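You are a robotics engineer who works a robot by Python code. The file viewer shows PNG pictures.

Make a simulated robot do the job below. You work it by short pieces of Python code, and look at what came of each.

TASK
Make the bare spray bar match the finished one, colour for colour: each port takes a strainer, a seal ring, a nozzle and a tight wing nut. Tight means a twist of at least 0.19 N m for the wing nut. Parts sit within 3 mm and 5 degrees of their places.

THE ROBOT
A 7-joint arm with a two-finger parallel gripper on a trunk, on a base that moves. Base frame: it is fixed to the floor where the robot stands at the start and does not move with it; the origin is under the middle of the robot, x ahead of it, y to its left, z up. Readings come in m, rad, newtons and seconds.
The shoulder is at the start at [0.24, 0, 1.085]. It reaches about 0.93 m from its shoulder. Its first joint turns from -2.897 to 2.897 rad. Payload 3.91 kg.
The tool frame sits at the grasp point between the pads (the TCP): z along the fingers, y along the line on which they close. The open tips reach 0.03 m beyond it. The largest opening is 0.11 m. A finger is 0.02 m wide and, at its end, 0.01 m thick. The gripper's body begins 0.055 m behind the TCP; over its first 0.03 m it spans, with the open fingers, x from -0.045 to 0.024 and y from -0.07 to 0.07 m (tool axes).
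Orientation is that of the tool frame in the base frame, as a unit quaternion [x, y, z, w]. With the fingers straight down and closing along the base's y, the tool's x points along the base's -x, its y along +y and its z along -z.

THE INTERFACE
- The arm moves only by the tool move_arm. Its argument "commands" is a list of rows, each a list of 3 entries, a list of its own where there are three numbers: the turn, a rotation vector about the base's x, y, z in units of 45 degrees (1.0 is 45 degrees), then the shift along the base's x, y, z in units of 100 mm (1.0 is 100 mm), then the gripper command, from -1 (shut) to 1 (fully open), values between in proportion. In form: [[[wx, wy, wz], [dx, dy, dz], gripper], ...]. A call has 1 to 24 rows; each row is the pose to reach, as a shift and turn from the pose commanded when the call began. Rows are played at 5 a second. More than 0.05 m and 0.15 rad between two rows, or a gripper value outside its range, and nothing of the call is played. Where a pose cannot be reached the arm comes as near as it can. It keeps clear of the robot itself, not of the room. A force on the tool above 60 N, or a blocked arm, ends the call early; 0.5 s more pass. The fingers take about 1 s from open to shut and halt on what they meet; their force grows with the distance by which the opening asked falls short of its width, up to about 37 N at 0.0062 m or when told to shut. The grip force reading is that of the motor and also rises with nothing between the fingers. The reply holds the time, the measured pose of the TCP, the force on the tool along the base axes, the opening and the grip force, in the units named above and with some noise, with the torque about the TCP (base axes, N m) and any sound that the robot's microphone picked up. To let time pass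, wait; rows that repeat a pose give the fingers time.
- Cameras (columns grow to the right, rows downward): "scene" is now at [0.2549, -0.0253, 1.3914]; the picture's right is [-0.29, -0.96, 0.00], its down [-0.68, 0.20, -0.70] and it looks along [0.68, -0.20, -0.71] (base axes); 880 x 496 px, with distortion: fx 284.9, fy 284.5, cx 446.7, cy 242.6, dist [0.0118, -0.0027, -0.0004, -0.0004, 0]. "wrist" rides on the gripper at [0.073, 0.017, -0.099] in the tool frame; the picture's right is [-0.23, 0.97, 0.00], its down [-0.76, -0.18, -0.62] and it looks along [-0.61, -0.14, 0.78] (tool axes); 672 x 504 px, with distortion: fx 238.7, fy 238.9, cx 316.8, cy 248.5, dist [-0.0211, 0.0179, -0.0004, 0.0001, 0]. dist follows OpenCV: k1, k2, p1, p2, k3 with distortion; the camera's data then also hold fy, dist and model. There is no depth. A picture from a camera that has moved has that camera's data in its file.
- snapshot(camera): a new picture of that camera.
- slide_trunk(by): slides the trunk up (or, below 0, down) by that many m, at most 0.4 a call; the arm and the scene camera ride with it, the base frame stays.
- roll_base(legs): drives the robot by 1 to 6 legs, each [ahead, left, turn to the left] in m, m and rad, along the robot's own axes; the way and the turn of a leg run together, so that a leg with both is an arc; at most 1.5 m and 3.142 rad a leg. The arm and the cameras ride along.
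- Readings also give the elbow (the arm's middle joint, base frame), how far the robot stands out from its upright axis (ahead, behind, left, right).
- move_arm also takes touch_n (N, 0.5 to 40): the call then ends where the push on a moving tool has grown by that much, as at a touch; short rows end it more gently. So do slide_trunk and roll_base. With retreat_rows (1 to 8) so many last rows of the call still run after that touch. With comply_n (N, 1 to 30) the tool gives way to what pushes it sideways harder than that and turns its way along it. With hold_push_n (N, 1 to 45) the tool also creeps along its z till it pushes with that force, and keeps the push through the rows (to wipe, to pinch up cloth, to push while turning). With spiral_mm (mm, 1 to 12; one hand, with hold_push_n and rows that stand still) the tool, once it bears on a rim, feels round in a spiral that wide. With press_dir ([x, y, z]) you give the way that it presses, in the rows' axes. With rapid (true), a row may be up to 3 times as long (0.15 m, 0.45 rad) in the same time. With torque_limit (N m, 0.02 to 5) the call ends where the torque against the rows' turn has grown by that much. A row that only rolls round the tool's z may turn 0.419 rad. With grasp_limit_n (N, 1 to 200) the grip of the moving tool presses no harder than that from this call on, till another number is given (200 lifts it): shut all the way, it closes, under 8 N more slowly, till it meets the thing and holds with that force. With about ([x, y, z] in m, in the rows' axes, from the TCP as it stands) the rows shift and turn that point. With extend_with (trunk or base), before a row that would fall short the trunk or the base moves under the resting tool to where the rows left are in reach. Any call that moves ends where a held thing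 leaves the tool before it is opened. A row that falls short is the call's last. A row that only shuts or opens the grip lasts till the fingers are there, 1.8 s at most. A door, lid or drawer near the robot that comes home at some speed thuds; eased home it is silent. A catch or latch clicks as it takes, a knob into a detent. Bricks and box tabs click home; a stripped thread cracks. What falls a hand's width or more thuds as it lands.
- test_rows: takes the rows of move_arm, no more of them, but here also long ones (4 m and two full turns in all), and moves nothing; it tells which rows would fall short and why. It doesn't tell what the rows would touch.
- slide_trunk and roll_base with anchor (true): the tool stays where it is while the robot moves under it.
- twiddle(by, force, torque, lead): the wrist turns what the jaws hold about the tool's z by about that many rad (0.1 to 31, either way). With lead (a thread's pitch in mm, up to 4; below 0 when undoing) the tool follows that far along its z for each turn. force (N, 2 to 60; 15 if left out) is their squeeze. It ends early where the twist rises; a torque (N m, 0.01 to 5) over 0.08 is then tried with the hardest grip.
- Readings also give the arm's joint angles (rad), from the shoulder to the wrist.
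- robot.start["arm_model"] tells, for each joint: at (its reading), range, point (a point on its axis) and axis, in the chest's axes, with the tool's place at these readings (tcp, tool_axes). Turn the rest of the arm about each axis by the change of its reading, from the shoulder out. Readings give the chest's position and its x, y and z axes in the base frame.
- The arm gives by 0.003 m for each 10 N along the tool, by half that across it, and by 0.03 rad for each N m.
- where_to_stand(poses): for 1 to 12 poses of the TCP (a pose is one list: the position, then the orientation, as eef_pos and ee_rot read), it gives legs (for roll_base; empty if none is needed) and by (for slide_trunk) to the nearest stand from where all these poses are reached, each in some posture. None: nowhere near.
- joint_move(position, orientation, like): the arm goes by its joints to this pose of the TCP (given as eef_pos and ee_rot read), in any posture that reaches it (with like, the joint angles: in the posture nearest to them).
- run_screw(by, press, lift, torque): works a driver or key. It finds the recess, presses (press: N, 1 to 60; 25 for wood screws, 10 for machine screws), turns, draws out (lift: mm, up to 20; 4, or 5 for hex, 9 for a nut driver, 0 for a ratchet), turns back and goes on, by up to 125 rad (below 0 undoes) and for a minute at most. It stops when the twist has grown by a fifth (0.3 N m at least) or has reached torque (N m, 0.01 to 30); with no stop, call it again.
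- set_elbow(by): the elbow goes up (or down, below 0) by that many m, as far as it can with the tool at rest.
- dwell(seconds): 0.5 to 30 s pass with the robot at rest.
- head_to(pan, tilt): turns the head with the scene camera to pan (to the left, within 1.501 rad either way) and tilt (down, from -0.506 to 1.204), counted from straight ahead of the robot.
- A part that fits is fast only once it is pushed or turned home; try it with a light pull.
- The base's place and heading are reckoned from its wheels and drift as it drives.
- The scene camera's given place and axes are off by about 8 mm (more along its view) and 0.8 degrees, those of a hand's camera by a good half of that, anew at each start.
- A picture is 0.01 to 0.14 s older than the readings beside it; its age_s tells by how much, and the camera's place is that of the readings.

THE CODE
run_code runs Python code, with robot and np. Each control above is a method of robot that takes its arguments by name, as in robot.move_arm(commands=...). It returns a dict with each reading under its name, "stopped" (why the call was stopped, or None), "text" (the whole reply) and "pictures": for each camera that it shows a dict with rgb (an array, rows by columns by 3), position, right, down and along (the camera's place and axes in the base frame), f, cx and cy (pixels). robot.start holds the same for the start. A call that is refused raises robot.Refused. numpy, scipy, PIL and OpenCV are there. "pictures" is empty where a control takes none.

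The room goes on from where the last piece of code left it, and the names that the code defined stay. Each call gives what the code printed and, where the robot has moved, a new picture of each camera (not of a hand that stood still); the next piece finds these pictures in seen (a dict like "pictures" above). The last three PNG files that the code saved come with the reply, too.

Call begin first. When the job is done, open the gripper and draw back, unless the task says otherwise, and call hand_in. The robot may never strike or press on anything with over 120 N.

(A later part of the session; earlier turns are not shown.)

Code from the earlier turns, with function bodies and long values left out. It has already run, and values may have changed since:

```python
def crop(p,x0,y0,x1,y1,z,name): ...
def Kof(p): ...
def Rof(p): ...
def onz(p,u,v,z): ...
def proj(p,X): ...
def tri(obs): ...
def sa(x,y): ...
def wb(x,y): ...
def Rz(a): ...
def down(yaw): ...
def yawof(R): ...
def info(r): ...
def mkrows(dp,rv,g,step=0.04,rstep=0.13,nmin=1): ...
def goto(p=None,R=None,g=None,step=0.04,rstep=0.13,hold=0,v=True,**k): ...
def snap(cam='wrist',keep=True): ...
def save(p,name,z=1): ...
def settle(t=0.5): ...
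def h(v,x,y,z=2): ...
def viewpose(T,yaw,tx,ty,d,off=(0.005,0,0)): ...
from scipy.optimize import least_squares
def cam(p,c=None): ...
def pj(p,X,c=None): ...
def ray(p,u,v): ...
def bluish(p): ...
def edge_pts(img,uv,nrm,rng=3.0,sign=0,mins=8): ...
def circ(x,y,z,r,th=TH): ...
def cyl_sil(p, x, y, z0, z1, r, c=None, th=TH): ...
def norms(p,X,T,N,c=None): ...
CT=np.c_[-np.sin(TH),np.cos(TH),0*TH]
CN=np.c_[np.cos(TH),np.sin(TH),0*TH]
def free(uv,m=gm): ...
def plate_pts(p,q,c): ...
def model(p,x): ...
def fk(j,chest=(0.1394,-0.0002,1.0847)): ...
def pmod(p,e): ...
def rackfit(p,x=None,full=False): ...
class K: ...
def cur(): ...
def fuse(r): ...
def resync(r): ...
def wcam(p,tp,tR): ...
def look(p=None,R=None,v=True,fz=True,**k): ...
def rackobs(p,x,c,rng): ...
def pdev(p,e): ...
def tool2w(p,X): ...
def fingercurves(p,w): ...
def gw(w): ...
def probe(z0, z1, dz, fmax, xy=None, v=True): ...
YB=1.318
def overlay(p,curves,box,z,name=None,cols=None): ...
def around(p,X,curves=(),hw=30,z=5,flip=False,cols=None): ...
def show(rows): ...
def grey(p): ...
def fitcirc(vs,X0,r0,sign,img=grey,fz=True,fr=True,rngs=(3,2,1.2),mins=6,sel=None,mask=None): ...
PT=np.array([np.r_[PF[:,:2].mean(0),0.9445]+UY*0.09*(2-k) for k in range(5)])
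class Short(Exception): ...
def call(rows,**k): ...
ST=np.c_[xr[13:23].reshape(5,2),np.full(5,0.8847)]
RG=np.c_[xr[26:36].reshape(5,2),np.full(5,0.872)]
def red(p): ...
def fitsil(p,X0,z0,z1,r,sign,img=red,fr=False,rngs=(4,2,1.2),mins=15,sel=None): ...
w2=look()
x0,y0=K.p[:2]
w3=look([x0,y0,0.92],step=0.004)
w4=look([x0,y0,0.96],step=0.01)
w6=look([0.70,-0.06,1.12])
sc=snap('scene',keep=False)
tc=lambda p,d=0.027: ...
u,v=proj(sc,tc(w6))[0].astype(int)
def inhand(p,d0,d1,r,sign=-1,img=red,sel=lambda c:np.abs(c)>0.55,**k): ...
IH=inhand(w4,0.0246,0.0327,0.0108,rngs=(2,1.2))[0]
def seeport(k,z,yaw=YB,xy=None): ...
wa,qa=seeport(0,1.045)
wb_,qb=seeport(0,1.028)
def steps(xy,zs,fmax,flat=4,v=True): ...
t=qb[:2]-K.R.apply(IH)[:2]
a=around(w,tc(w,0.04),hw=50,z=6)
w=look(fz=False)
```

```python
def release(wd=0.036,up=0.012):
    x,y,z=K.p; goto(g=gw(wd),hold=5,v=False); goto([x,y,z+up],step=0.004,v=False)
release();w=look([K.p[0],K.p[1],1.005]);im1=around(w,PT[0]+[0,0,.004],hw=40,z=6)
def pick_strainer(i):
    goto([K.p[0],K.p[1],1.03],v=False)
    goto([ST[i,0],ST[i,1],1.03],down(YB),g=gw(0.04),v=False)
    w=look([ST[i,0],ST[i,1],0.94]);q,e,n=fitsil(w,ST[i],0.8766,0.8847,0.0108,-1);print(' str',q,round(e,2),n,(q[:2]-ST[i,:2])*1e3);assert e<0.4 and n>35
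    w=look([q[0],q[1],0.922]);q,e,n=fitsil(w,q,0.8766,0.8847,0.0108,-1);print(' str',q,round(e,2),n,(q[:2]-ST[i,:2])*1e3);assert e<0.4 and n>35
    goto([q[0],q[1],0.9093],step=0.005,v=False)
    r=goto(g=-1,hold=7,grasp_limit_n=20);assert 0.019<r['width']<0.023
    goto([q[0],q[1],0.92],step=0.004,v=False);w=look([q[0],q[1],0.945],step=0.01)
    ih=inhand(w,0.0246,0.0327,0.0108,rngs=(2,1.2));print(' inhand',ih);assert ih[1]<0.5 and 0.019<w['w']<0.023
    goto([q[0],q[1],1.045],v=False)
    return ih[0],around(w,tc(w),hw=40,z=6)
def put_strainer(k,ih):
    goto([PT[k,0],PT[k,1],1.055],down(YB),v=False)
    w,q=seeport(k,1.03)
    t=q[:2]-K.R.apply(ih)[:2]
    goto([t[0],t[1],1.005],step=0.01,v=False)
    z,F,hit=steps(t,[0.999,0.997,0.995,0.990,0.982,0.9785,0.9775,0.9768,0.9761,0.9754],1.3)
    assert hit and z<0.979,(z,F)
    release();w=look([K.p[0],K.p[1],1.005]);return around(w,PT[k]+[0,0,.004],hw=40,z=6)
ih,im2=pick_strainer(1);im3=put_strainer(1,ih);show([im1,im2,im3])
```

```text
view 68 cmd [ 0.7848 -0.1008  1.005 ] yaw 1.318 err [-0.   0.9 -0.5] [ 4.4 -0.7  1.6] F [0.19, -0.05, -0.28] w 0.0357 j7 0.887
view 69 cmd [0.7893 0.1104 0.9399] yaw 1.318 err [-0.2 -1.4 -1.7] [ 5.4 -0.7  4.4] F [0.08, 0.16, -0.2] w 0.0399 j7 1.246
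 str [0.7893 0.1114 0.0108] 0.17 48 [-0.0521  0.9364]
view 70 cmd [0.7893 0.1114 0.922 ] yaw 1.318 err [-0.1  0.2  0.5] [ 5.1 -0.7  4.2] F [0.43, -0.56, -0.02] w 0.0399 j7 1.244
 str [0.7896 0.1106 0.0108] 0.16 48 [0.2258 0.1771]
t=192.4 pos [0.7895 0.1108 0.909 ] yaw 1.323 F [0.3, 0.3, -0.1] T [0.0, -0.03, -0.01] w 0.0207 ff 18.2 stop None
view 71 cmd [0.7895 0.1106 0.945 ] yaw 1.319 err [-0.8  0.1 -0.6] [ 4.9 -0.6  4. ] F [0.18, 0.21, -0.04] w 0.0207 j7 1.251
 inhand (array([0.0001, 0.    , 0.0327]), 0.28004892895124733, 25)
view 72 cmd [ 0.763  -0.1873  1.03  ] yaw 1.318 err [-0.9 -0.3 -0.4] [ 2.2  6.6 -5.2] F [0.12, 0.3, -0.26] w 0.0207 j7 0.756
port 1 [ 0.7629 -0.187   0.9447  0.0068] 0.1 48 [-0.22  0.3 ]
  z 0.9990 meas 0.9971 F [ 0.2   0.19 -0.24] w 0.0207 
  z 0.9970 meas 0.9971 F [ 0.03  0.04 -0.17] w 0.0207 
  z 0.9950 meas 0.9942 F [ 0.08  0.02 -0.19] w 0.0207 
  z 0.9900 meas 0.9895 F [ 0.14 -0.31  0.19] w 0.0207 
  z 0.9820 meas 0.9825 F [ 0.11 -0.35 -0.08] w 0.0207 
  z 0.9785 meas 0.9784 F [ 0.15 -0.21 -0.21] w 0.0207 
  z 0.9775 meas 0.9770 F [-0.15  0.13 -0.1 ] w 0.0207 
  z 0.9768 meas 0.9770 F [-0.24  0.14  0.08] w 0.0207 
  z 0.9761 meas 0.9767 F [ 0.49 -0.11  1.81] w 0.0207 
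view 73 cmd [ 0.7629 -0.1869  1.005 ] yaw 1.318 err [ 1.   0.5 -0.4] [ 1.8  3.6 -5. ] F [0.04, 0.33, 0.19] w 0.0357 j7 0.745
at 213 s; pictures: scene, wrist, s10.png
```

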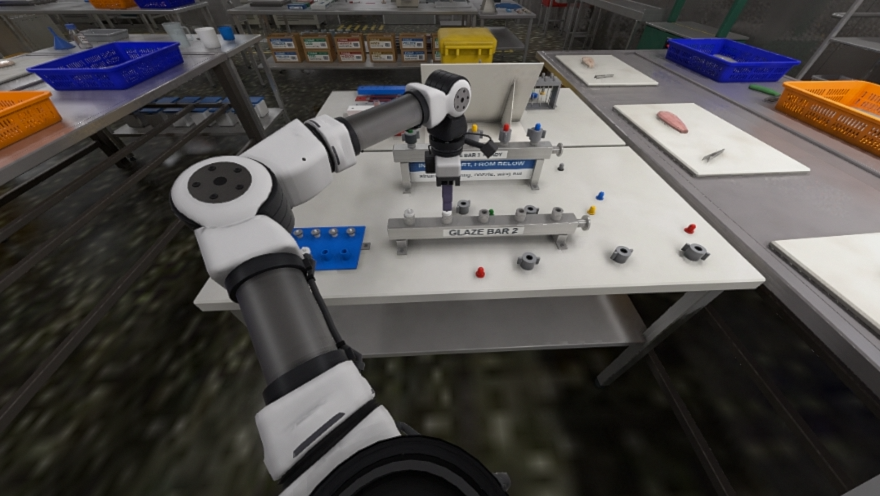

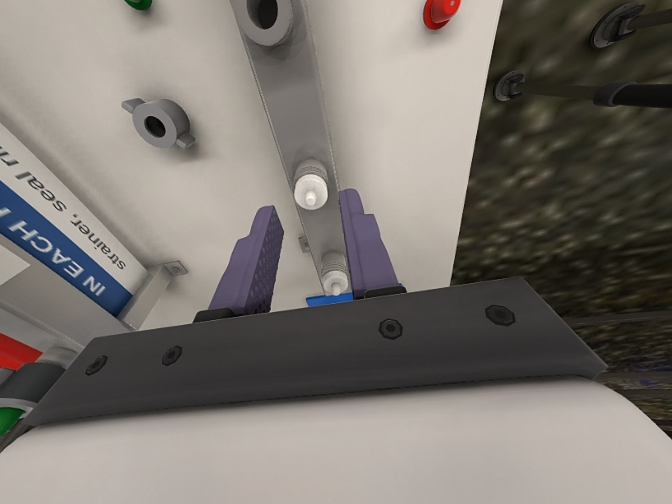

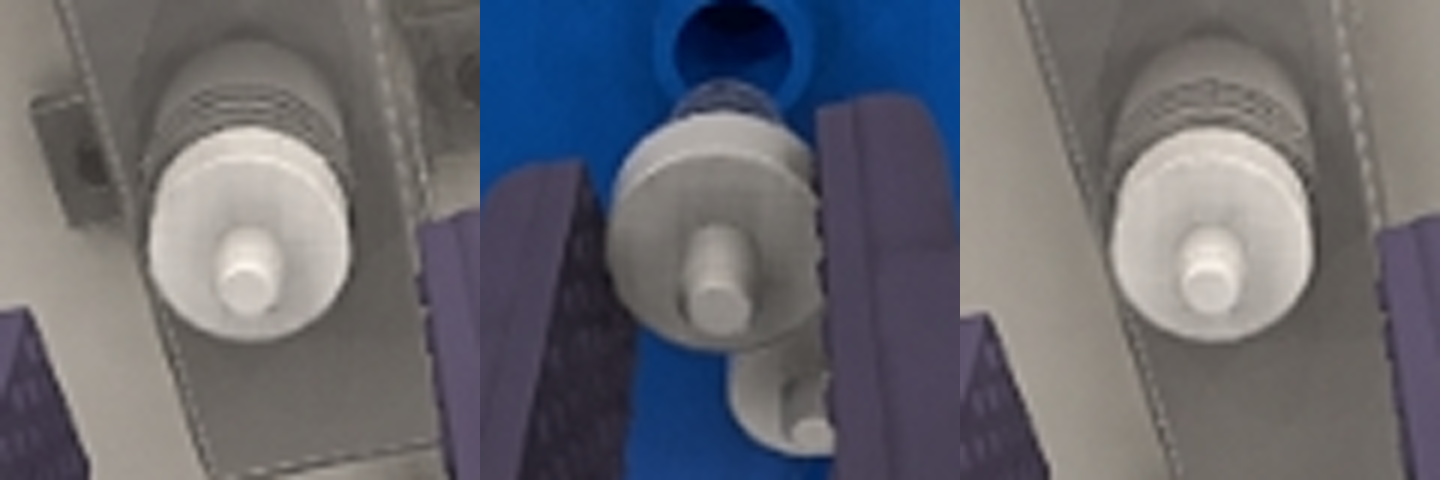

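```python
A=[];B=[]
for k in (2,3,4):
    ih,a=pick_strainer(k);A.append(a);B.append(put_strainer(k,ih))
show([A,B])
```

```text
view 74 cmd [0.8006 0.1539 0.94  ] yaw 1.318 err [ 0.9 -0.5 -0.2] [ 0.3  2.7 -5.2] F [-0.2, -0.34, 0.05] w 0.0401 j7 1.374
 str [0.8001 0.1552 0.0108] 0.17 48 [-0.5065  1.3693]
view 75 cmd [0.8001 0.1552 0.9221] yaw 1.318 err [ 1.7 -0.   1.4] [ 0.3  2.6 -5. ] F [0.28, 0.08, 0.2] w 0.0401 j7 1.374
 str [0.8    0.1546 0.0108] 0.17 48 [-0.5959  0.684 ]
t=222.2 pos [0.8006 0.1542 0.9092] yaw 1.323 F [-0.6, 0.0, -0.3] T [-0.02, -0.01, -0.01] w 0.0206 ff 18.1 stop None
view 76 cmd [0.8    0.1545 0.945 ] yaw 1.318 err [ 0.1 -1.  -0.7] [0.3 2.5 4.8] F [-0.15, -0.03, -0.09] w 0.0206 j7 1.368
 inhand (array([0.0001, 0.0001, 0.0327]), 0.318854769033055, 27)
view 77 cmd [ 0.7405 -0.2744  1.03  ] yaw 1.318 err [ 0.5 -1.3  0.1] [0.3 2.7 4.5] F [0.17, 0.32, 0.19] w 0.0205 j7 0.628
port 2 [ 0.7398 -0.2738  0.9447  0.0069] 0.1 48 [-0.73  0.54]
  z 0.9990 meas 0.9987 F [0.22 0.29 0.26] w 0.0205 
  z 0.9970 meas 0.9958 F [ 0.17  0.36 -0.29] w 0.0205 
  z 0.9950 meas 0.9944 F [0.02 0.09 0.1 ] w 0.0205 
  z 0.9900 meas 0.9909 F [-0.27 -0.14 -0.03] w 0.0205 
  z 0.9820 meas 0.9813 F [-0.03 -0.04 -0.14] w 0.0205 
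  z 0.9785 meas 0.9775 F [ 0.33 -0.02  0.01] w 0.0205 
  z 0.9775 meas 0.9768 F [-0.31 -0.63  0.75] w 0.0205 
  z 0.9768 meas 0.9768 F [ 0.25 -0.83  2.21] w 0.0205 
view 78 cmd [ 0.7399 -0.2738  1.005 ] yaw 1.318 err [-0.4  0.1 -0.6] [0.3 2.6 4.3] F [-0.32, 0.0, 0.12] w 0.0364 j7 0.613
view 79 cmd [0.8118 0.1973 0.94  ] yaw 1.318 err [0.8 0.  0. ] [ 1.5  1.2 -1. ] F [-0.35, 0.14, 0.08] w 0.0404 j7 1.491
 str [0.8119 0.1982 0.0108] 0.2 48 [0.1692 0.9553]
view 80 cmd [0.8119 0.1982 0.922 ] yaw 1.318 err [-0.9  0.2  0.1] [ 1.5  1.2 -0.9] F [-0.1, -0.08, -0.1] w 0.0404 j7 1.489
 str [0.812  0.1981 0.0108] 0.21 48 [0.2872 0.7927]
t=252.8 pos [0.8112 0.1978 0.9092] yaw 1.317 F [-0.7, -0.5, 0.6] T [-0.05, -0.02, 0.01] w 0.0208 ff 17.7 stop None
view 81 cmd [0.8121 0.1981 0.945 ] yaw 1.318 err [0.3 0.2 0.9] [ 1.4  1.1 -0.9] F [-0.28, -0.04, 0.26] w 0.0208 j7 1.494
 inhand (array([0.0002, 0.0001, 0.0327]), 0.20519908979320833, 25)
view 82 cmd [ 0.7179 -0.3615  1.03  ] yaw 1.318 err [-0.  -0.  -0.3] [ 1.5  1.2 -1. ] F [-0.07, 0.14, 0.08] w 0.0208 j7 0.555
port 3 [ 0.7175 -0.3611  0.9447  0.0069] 0.08 48 [-0.47  0.37]
  z 0.9990 meas 0.9977 F [-0.01 -0.04  0.25] w 0.0208 
  z 0.9970 meas 0.9954 F [-0.08  0.31 -0.07] w 0.0208 
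  z 0.9950 meas 0.9951 F [0.28 0.17 0.26] w 0.0208 
  z 0.9900 meas 0.9903 F [ 0.04 -0.44  0.27] w 0.0208 
  z 0.9820 meas 0.9814 F [ 0.11 -0.06 -0.1 ] w 0.0208 
  z 0.9785 meas 0.9782 F [0.01 0.35 0.2 ] w 0.0208 
  z 0.9775 meas 0.9783 F [-0.02  0.25 -0.05] w 0.0208 
  z 0.9768 meas 0.9767 F [-0.26  0.28  0.26] w 0.0208 
  z 0.9761 meas 0.9767 F [ 0.52 -0.53  2.64] w 0.0208 
view 83 cmd [ 0.7176 -0.3609  1.005 ] yaw 1.318 err [ 0.9 -0.4 -0.9] [ 0.3  2.7 -0.9] F [0.15, 0.17, 0.22] w 0.0357 j7 0.541
view 84 cmd [0.823  0.2407 0.94  ] yaw 1.318 err [1.  0.1 0.3] [1.5 1.2 1.8] F [0.12, -0.11, 0.3] w 0.0397 j7 1.62
 str [0.8229 0.241  0.0108] 0.15 48 [-0.0702  0.2837]
view 85 cmd [0.8229 0.241  0.922 ] yaw 1.318 err [-0.  -0.7  0.5] [-0. -0. -1.] F [-0.25, -0.1, 0.02] w 0.0397 j7 1.613
 str [0.8235 0.2415 0.0108] 0.21 48 [0.565  0.8151]
t=285.2 pos [0.8234 0.2412 0.9089] yaw 1.317 F [0.5, -0.3, -0.5] T [0.0, 0.01, -0.01] w 0.0208 ff 18.0 stop None
view 86 cmd [0.8235 0.2415 0.945 ] yaw 1.318 err [-0.3 -0.1  0.2] [ 1.5  1.2 -1. ] F [0.34, -0.04, -0.01] w 0.0208 j7 1.621
 inhand (array([-0.0001,  0.0001,  0.0327]), 0.32404236169576517, 18)
view 87 cmd [ 0.6954 -0.4486  1.03  ] yaw 1.318 err [0.  0.  0.5] [1.5 1.2 1.8] F [-0.27, 0.12, 0.15] w 0.0208 j7 0.536
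port 4 [ 0.6946 -0.4489  0.9447  0.0069] 0.08 48 [-0.74 -0.24]
  z 0.9990 meas 0.9981 F [0.32 0.13 0.05] w 0.0208 
  z 0.9970 meas 0.9961 F [0.23 0.09 0.29] w 0.0208 
  z 0.9950 meas 0.9935 F [ 0.1   0.08 -0.12] w 0.0208 
  z 0.9900 meas 0.9893 F [ 0.07  0.05 -0.11] w 0.0208 
  z 0.9820 meas 0.9812 F [-0.17 -0.14  0.01] w 0.0208 
  z 0.9785 meas 0.9782 F [ 0.09  0.11 -0.29] w 0.0208 
  z 0.9775 meas 0.9770 F [ 0.11 -0.21  0.03] w 0.0208 
  z 0.9768 meas 0.9771 F [-0.14 -0.23 -0.06] w 0.0208 
  z 0.9761 meas 0.9767 F [ 0.41 -0.05  1.51] w 0.0208 
view 88 cmd [ 0.6947 -0.449   1.005 ] yaw 1.318 err [-0.4 -0.5 -0.9] [ 2.7 -0.4 -1. ] F [0.11, -0.66, 0.07] w 0.0357 j7 0.517
at 308 s; pictures: scene, wrist, s11.png
```

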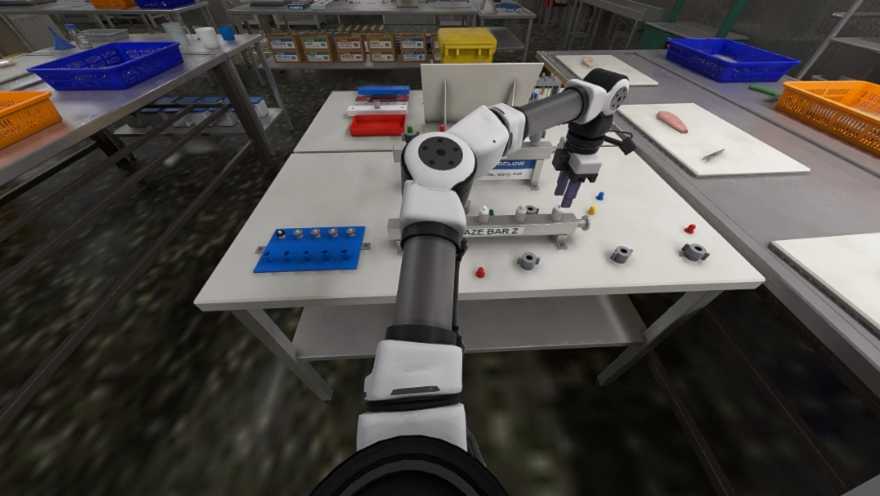

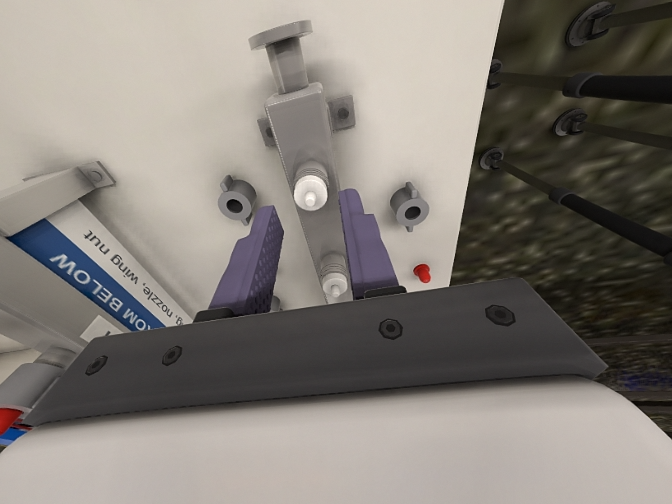

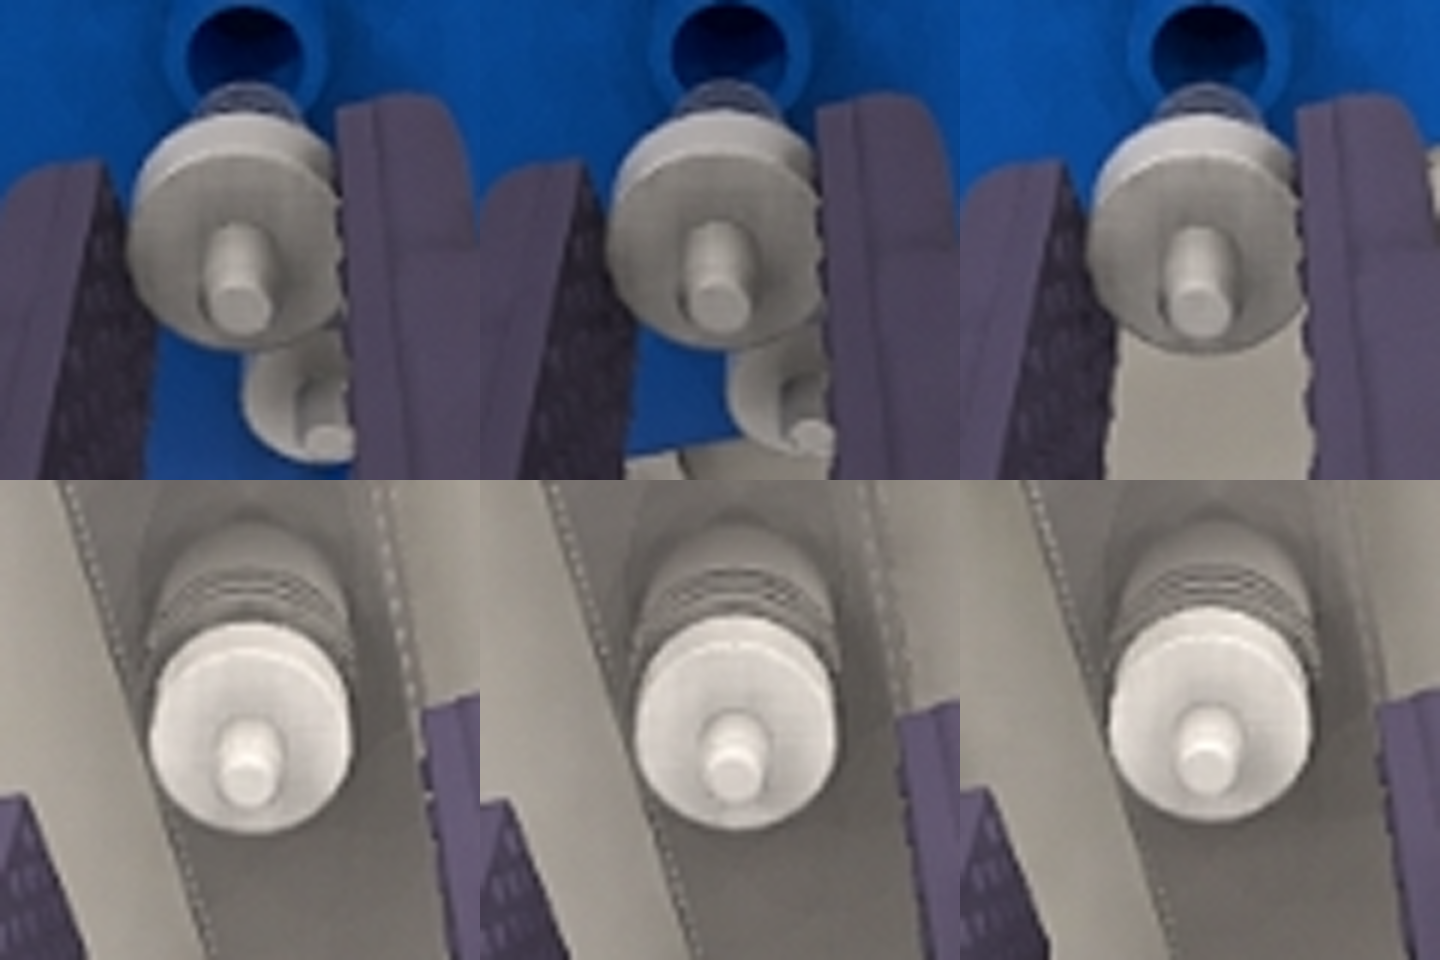

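```python
def blue(p): im=p['rgb'].astype(float); return im[...,2]-im[...,0]
RZ=0.8710
def seering(i,xy,z):
    w=look([xy[0],xy[1],z],down(YB))
    q,e,n=fitsil(w,xy,RZ-0.004,RZ,0.011,1,blue,mins=10,sel=lambda c:c>-0.8);print(' ring',q,round(e,2),n,(q[:2]-RG[i,:2])*1e3);return w,q,e,n
def over_ring(i):
    goto([K.p[0],K.p[1],1.03],v=False)
    goto([RG[i,0],RG[i,1],1.0+0.03],down(YB),g=gw(0.04),v=False)
    w,q,e,n=seering(i,RG[i],0.93);assert e<0.6 and n>25
    w,q,e,n=seering(i,q,0.911);assert e<0.6 and n>25
    return w,q
w,q=over_ring(4)
show([around(w,np.r_[q[:2],RZ],[circ(*q[:2],RZ,0.011),circ(*q[:2],RZ-0.004,0.011)[::2]],hw=35,z=10),around(w,np.r_[q[:2],RZ],[],hw=35,z=10)])
```

```text
view 89 cmd [0.9002 0.2207 0.93  ] yaw 1.318 err [0.5 1.  0.4] [-0.   0.   1.8] F [0.38, -0.36, 0.17] w 0.0398 j7 1.785
 ring [0.9007 0.2206 0.011 ] 0.49 38 [ 0.5372 -0.0773]
view 90 cmd [0.9007 0.2207 0.911 ] yaw 1.318 err [1.2 1.  0.1] [1.5 1.2 1.8] F [-0.09, -0.05, -0.27] w 0.0398 j7 1.784
 ring [0.9003 0.2208 0.011 ] 0.5 37 [0.1141 0.0783]
at 315 s; pictures: scene, wrist, s12.png
```

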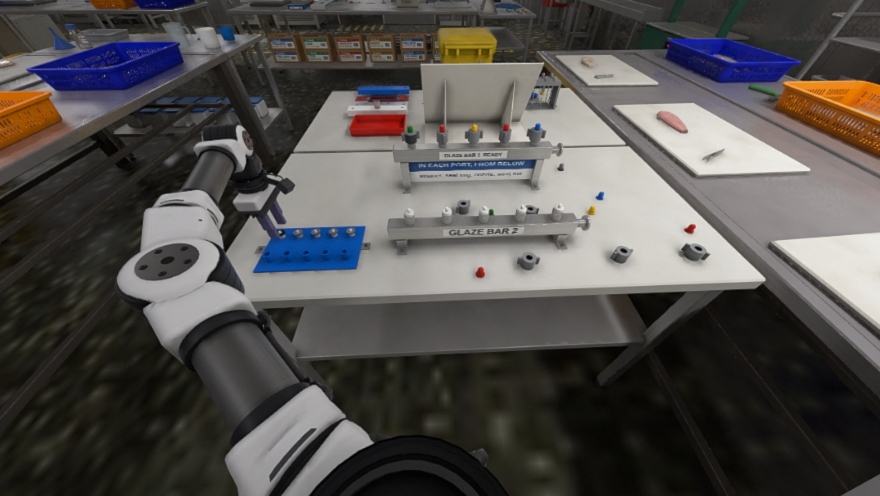

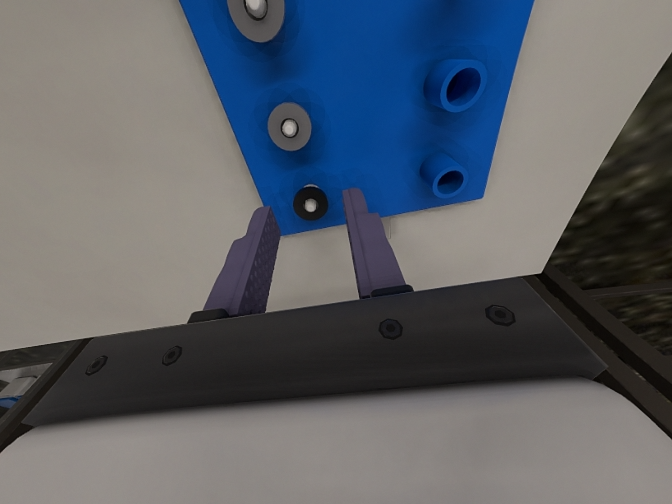

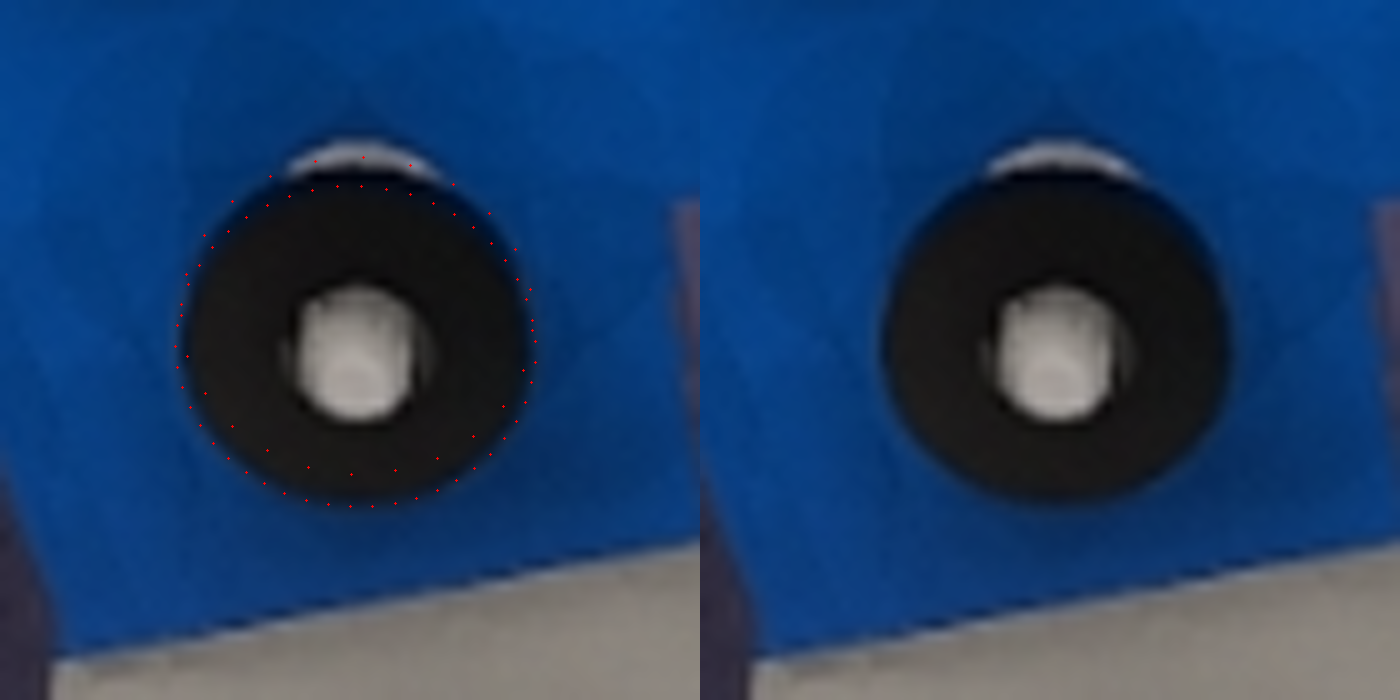

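```python
ZR=0.8982
def grip_ring(q):
    goto([q[0],q[1],ZR],step=0.004,v=False)
    r=goto(g=-1,hold=7,grasp_limit_n=12);assert 0.018<r['width']<0.023
    w0=look(fz=False)
    goto([q[0],q[1],ZR+0.012],step=0.003,v=False);w=look([q[0],q[1],0.935],step=0.01)
    return w0,w
w0,w=grip_ring(q)
D0=ZR-RZ
def ringcv(p,ih=(0,0)): 
    c=tool2w(p,[ih[0],ih[1],D0]);return [circ(*c,0.0108),circ(*c,0.0045)[::2]]
show([around(p,tc(p),ringcv(p),hw=35,z=10) for p in (w0,w)])
```

```text
t=319.5 pos [0.8995 0.2202 0.8978] yaw 1.320 F [0.3, 0.6, 0.2] T [0.02, -0.01, -0.03] w 0.0213 ff 10.4 stop None
view 91 cmd [0.9003 0.2208 0.8982] yaw 1.318 err [-0.8 -0.6 -0.4] [-0.  -0.   1.8] F [0.27, -0.17, -0.3] w 0.0213 j7 1.777
view 92 cmd [0.9003 0.2208 0.935 ] yaw 1.318 err [ 0.3  0.8 -0.2] [-0.  -0.   1.7] F [0.03, 0.02, 0.02] w 0.0213 j7 1.789
at 323 s; pictures: scene, wrist, s13.png
```

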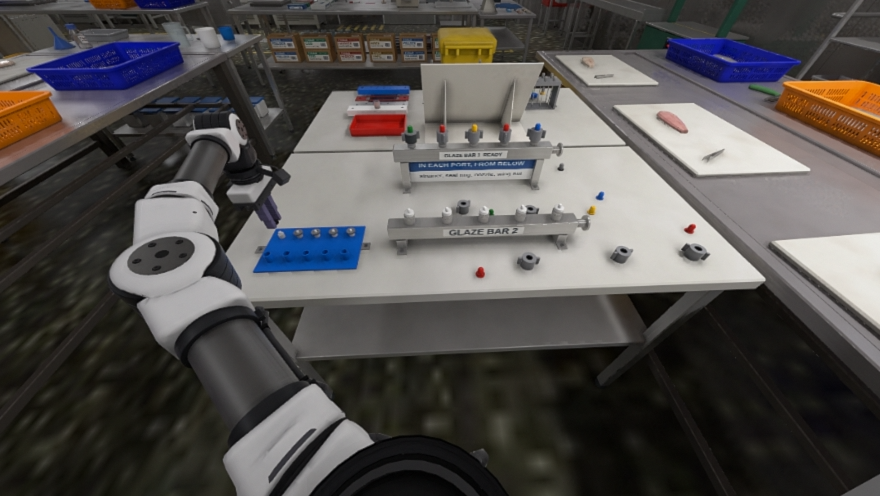

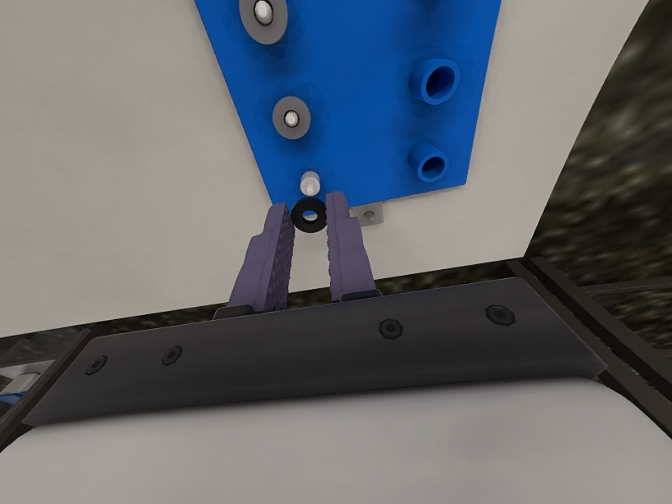

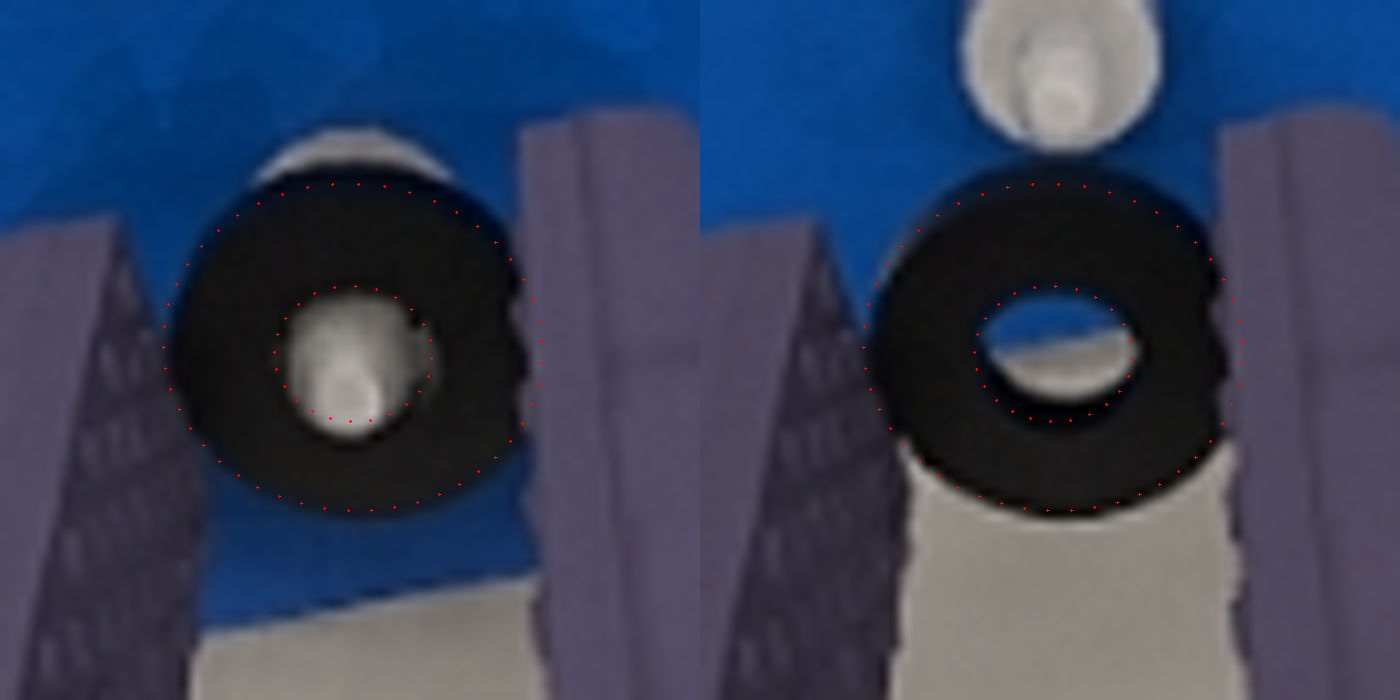

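```python
def inhand1(p,d,r,img,sign,y=0.0002,rng=3,mins=8,cmin=0.75):
    x=0.0
    for it in range(2):
        c=tool2w(p,[x,y,d]);uv,n=norms(p,circ(*c,r),CT,CN);off,ok,_=edge_pts(img(p),uv,n,rng if it==0 else 1.5,sign,mins)
        ex=p['cR'].apply([1,0,0]);ok&=(CN@-ex>cmin);o=uv+n*off[:,None]
        f=least_squares(lambda t:((pj(p,circ(*tool2w(p,[t[0],y,d]),r))-o)*n).sum(1)[ok],[x],x_scale=.001,loss='soft_l1',f_scale=.25);x=f.x[0]
    return np.array([x,y,d]),float(np.sqrt(np.mean(f.fun**2))),len(f.fun)
print(inhand1(w0,D0,0.0108,blue,1),inhand1(w,D0,0.0108,grey,1))
ih=inhand1(w0,D0,0.0108,blue,1)[0]
def seeflange(k,z):
    w=look([PT[k,0],PT[k,1],z],down(YB));q,e,n=fitsil(w,PT[k],0.9447,0.9527,0.0108,-1,grey,mins=8,rngs=(3,2,1.2))
    print(' flange',k,q,round(e,2),n,np.round((q[:2]-PT[k,:2])*1e3,2));return w,q,e,n
goto([K.p[0],K.p[1],1.045],v=False);goto([PT[0,0],PT[0,1],1.05],v=False)
w,q,e,n=seeflange(0,1.03)
show([around(w,PT[0]+[0,0,0.004],[cyl_sil(w,*q[:2],0.9447,0.9527,0.0108)],hw=50,z=8)])
```

```text
(array([-0.0008,  0.0002,  0.0272]), 0.10722456978536207, 11) (array([-0.0007,  0.0002,  0.0272]), 0.1341859008848043, 11)
view 93 cmd [ 0.7856 -0.1001  1.03  ] yaw 1.318 err [-1.5 -0.4 -0.1] [-0.  -0.   1.8] F [-0.18, 0.07, 0.0] w 0.0213 j7 0.916
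 flange 0 [ 0.7856 -0.0999  0.0108] 0.16 48 [-0.03  0.23]
at 327 s; pictures: scene, wrist, s14.png
```

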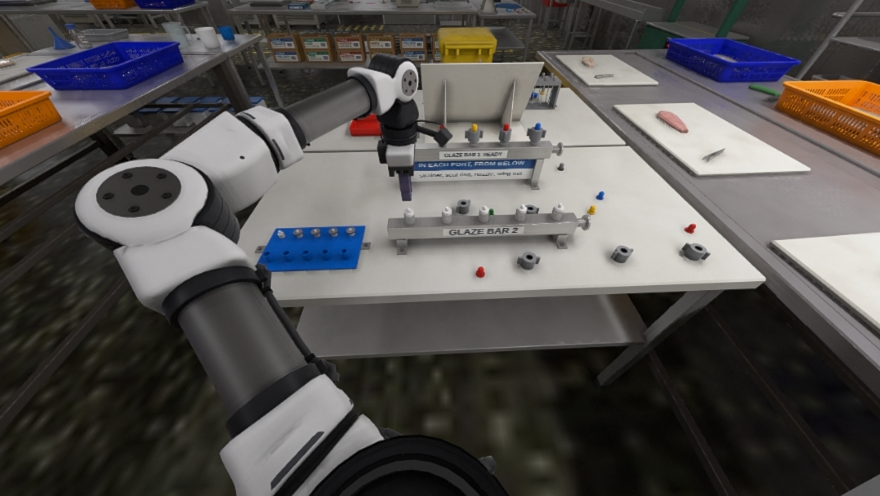

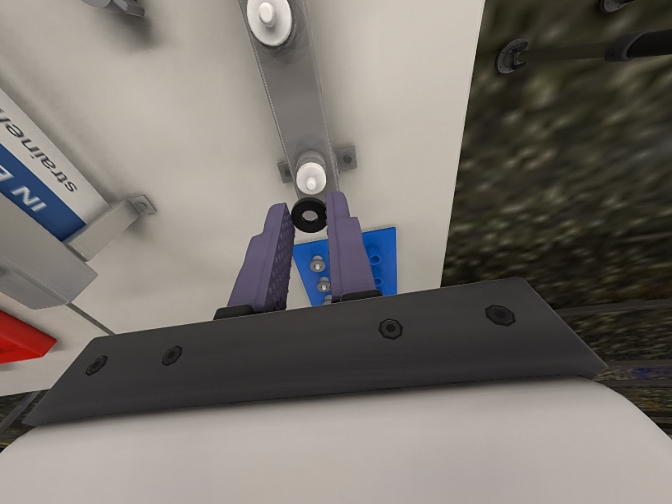

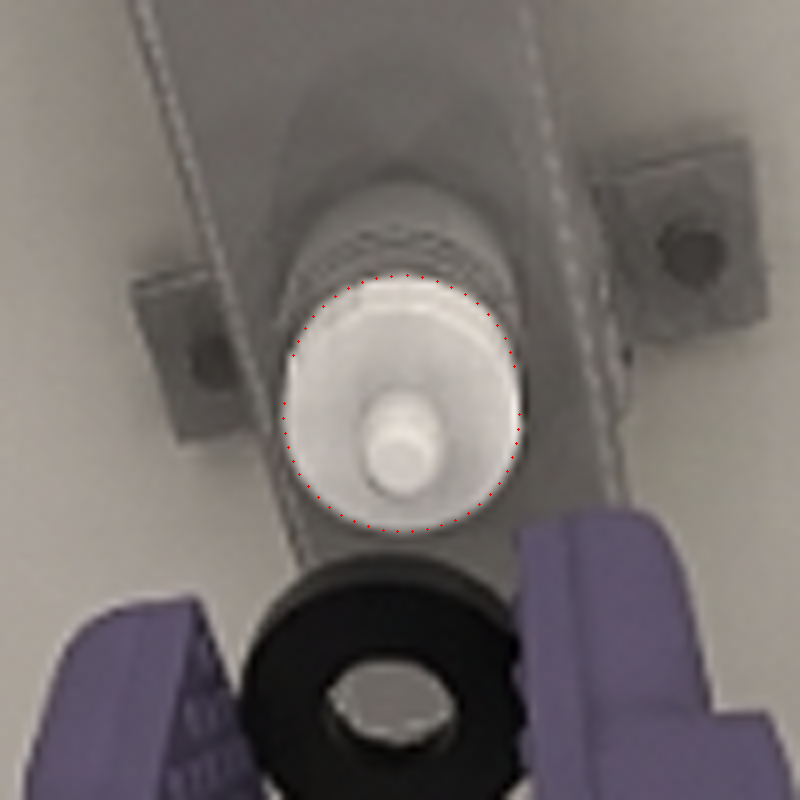

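```python
ih[0]+=0.0002
t=q[:2]-K.R.apply(ih)[:2]
w1=look([t[0],t[1],0.998],step=0.008)
z,F,hit=steps(t,[0.995,0.993,0.991,0.989,0.986,0.985,0.9842,0.9835,0.9828,0.9821],1.2)
w2=look(fz=False);show([around(p,tc(p),hw=35,z=10) for p in (w1,w2)])
```

```text
view 94 cmd [ 0.7857 -0.1005  0.998 ] yaw 1.318 err [ 0.2  0.2 -1.2] [-0.  -0.   1.7] F [0.23, -0.14, 0.13] w 0.0213 j7 0.901
  z 0.9950 meas 0.9948 F [-0.01  0.18 -0.09] w 0.0213 
  z 0.9930 meas 0.9926 F [-0.18  0.13 -0.04] w 0.0213 
  z 0.9910 meas 0.9909 F [ 0.18  0.19 -0.48] w 0.0213 
  z 0.9890 meas 0.9896 F [ 0.21  0.15 -0.24] w 0.0213 
  z 0.9860 meas 0.9860 F [ 0.05 -0.17  0.25] w 0.0213 
  z 0.9850 meas 0.9843 F [ 0.08 -0.2  -0.1 ] w 0.0213 
  z 0.9842 meas 0.9838 F [-0.03 -0.18  1.19] w 0.0213 
  z 0.9835 meas 0.9852 F [0.31 0.3  2.61] w 0.0213 
view 95 cmd [ 0.7857 -0.1005  0.9835] yaw 1.318 err [-0.8 -0.3  1.7] [ 1.2 -1.6  1.7] F [0.46, 0.01, 2.53] w 0.0213 j7 0.895
at 337 s; pictures: scene, wrist, s15.png
```

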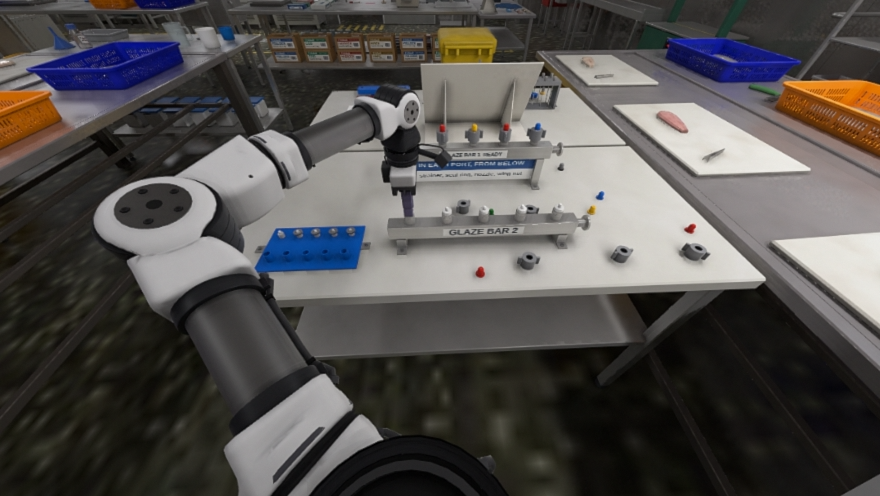

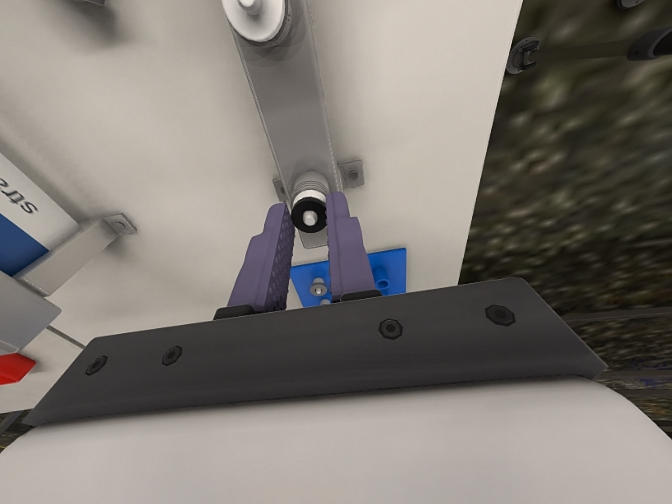

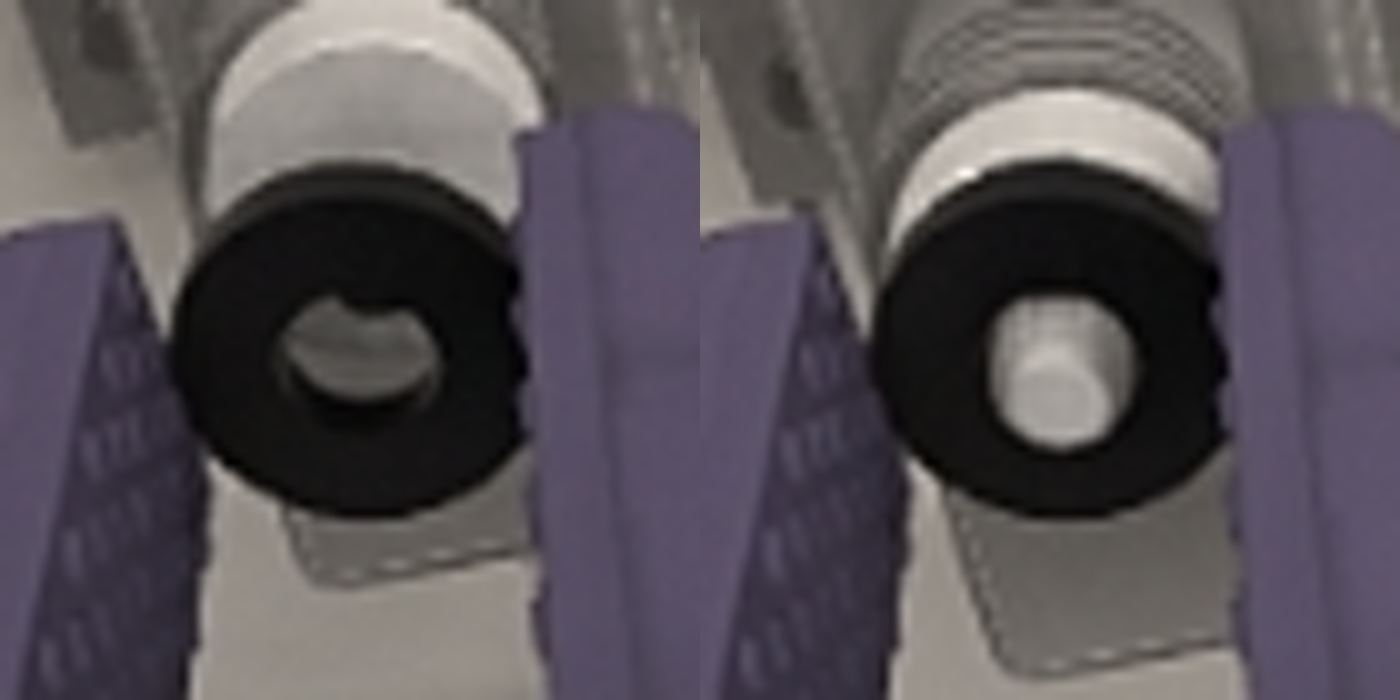

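```python
goto([K.p[0],K.p[1],0.9843],v=False);release();w=look([K.p[0],K.p[1],1.01]);im0=around(w,PT[0]+[0,0,.008],hw=35,z=6)
def do_ring(i,k):
    w,q=over_ring(i);w0,w=grip_ring(q)
    ih,e,n=inhand1(w0,D0,0.0109,blue,1);print(' inhand',ih,e,n);assert e<0.4 and n>6 and abs(ih[0])<0.002 and w['w']>0.018
    a=around(w,tc(w),ringcv(w,ih),hw=35,z=6)
    goto([K.p[0],K.p[1],1.045],v=False);goto([PT[k,0],PT[k,1],1.05],v=False)
    w,q,e,n=seeflange(k,1.03);assert e<0.5 and n>35 and w['w']>0.018
    t=q[:2]-K.R.apply(ih)[:2]
    goto([t[0],t[1],0.998],step=0.008,v=False)
    z,F,hit=steps(t,[0.995,0.993,0.991,0.988,0.9855,0.9847,0.984,0.9833,0.9826],1.0)
    w=look(fz=False,v=False);b=around(w,tc(w),hw=35,z=6)
    if not(hit and z<0.986): show([a,b]);raise Exception('ring not seated')
    release();w=look([K.p[0],K.p[1],1.01]);return [a,b,around(w,PT[k]+[0,0,.008],hw=35,z=6)]
show([[im0],do_ring(3,1)])
```

```text
view 96 cmd [ 0.7857 -0.1005  1.01  ] yaw 1.318 err [ 0.  -0.2 -0.6] [1.5 1.2 1.7] F [-0.03, -0.17, 0.27] w 0.0361 j7 0.906
view 97 cmd [0.889  0.1773 0.93  ] yaw 1.318 err [-0.7 -0.8  0.5] [ 1.5  1.2 -1. ] F [-0.21, 0.17, 0.18] w 0.0404 j7 1.63
 ring [0.889  0.1777 0.011 ] 0.21 38 [0.0249 0.4323]
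view 98 cmd [0.889  0.1777 0.911 ] yaw 1.318 err [-0.1 -1.   0. ] [ 1.5  1.2 -1. ] F [0.33, 0.24, -0.16] w 0.0404 j7 1.625
 ring [0.8893 0.1773 0.011 ] 0.27 38 [ 0.3306 -0.0572]
t=350.9 pos [0.8893 0.1774 0.8979] yaw 1.317 F [0.1, -0.3, -0.3] T [-0.02, -0.04, 0.01] w 0.0211 ff 10.3 stop None
view 99 cmd [0.8893 0.1773 0.8982] yaw 1.318 err [-0.   0.1 -0.3] [ 3.1  2.4 -1. ] F [-0.25, 0.01, -0.05] w 0.0211 j7 1.623
view 100 cmd [0.8893 0.1772 0.935 ] yaw 1.318 err [-0.9 -0.3  0.4] [ 3.1  2.4 -1. ] F [0.3, 0.25, 0.26] w 0.0211 j7 1.632
 inhand [-0.0005  0.0002  0.0272] 0.07350336887038286 11
view 101 cmd [ 0.7631 -0.1872  1.03  ] yaw 1.318 err [-1.3  0.4 -0.6] [ 3.1  2.4 -1. ] F [-0.04, -0.26, 0.03] w 0.0211 j7 0.763
 flange 1 [ 0.7623 -0.1872  0.0108] 0.12 48 [-0.82  0.05]
  z 0.9950 meas 0.9943 F [ 0.18  0.02 -0.37] w 0.0211 
  z 0.9930 meas 0.9938 F [ 0.23 -0.16 -0.07] w 0.0211 
  z 0.9910 meas 0.9912 F [ 0.34 -0.04 -0.35] w 0.0211 
  z 0.9880 meas 0.9872 F [-0.11 -0.06 -0.29] w 0.0211 
  z 0.9855 meas 0.9848 F [-0.39 -0.1  -0.01] w 0.0211 
  z 0.9847 meas 0.9843 F [ 0.21  0.12 -0.35] w 0.0211 
  z 0.9840 meas 0.9835 F [-0.11 -0.04  0.67] w 0.0211 
  z 0.9833 meas 0.9834 F [ 0.66 -0.05  1.5 ] w 0.0211 
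view 103 cmd [ 0.7623 -0.1877  1.01  ] yaw 1.318 err [-0.3  0.2 -0.3] [ 2.7 -0.4 -1. ] F [0.16, 0.08, 0.37] w 0.0363 j7 0.747
at 372 s; pictures: scene, wrist, s16.png
```

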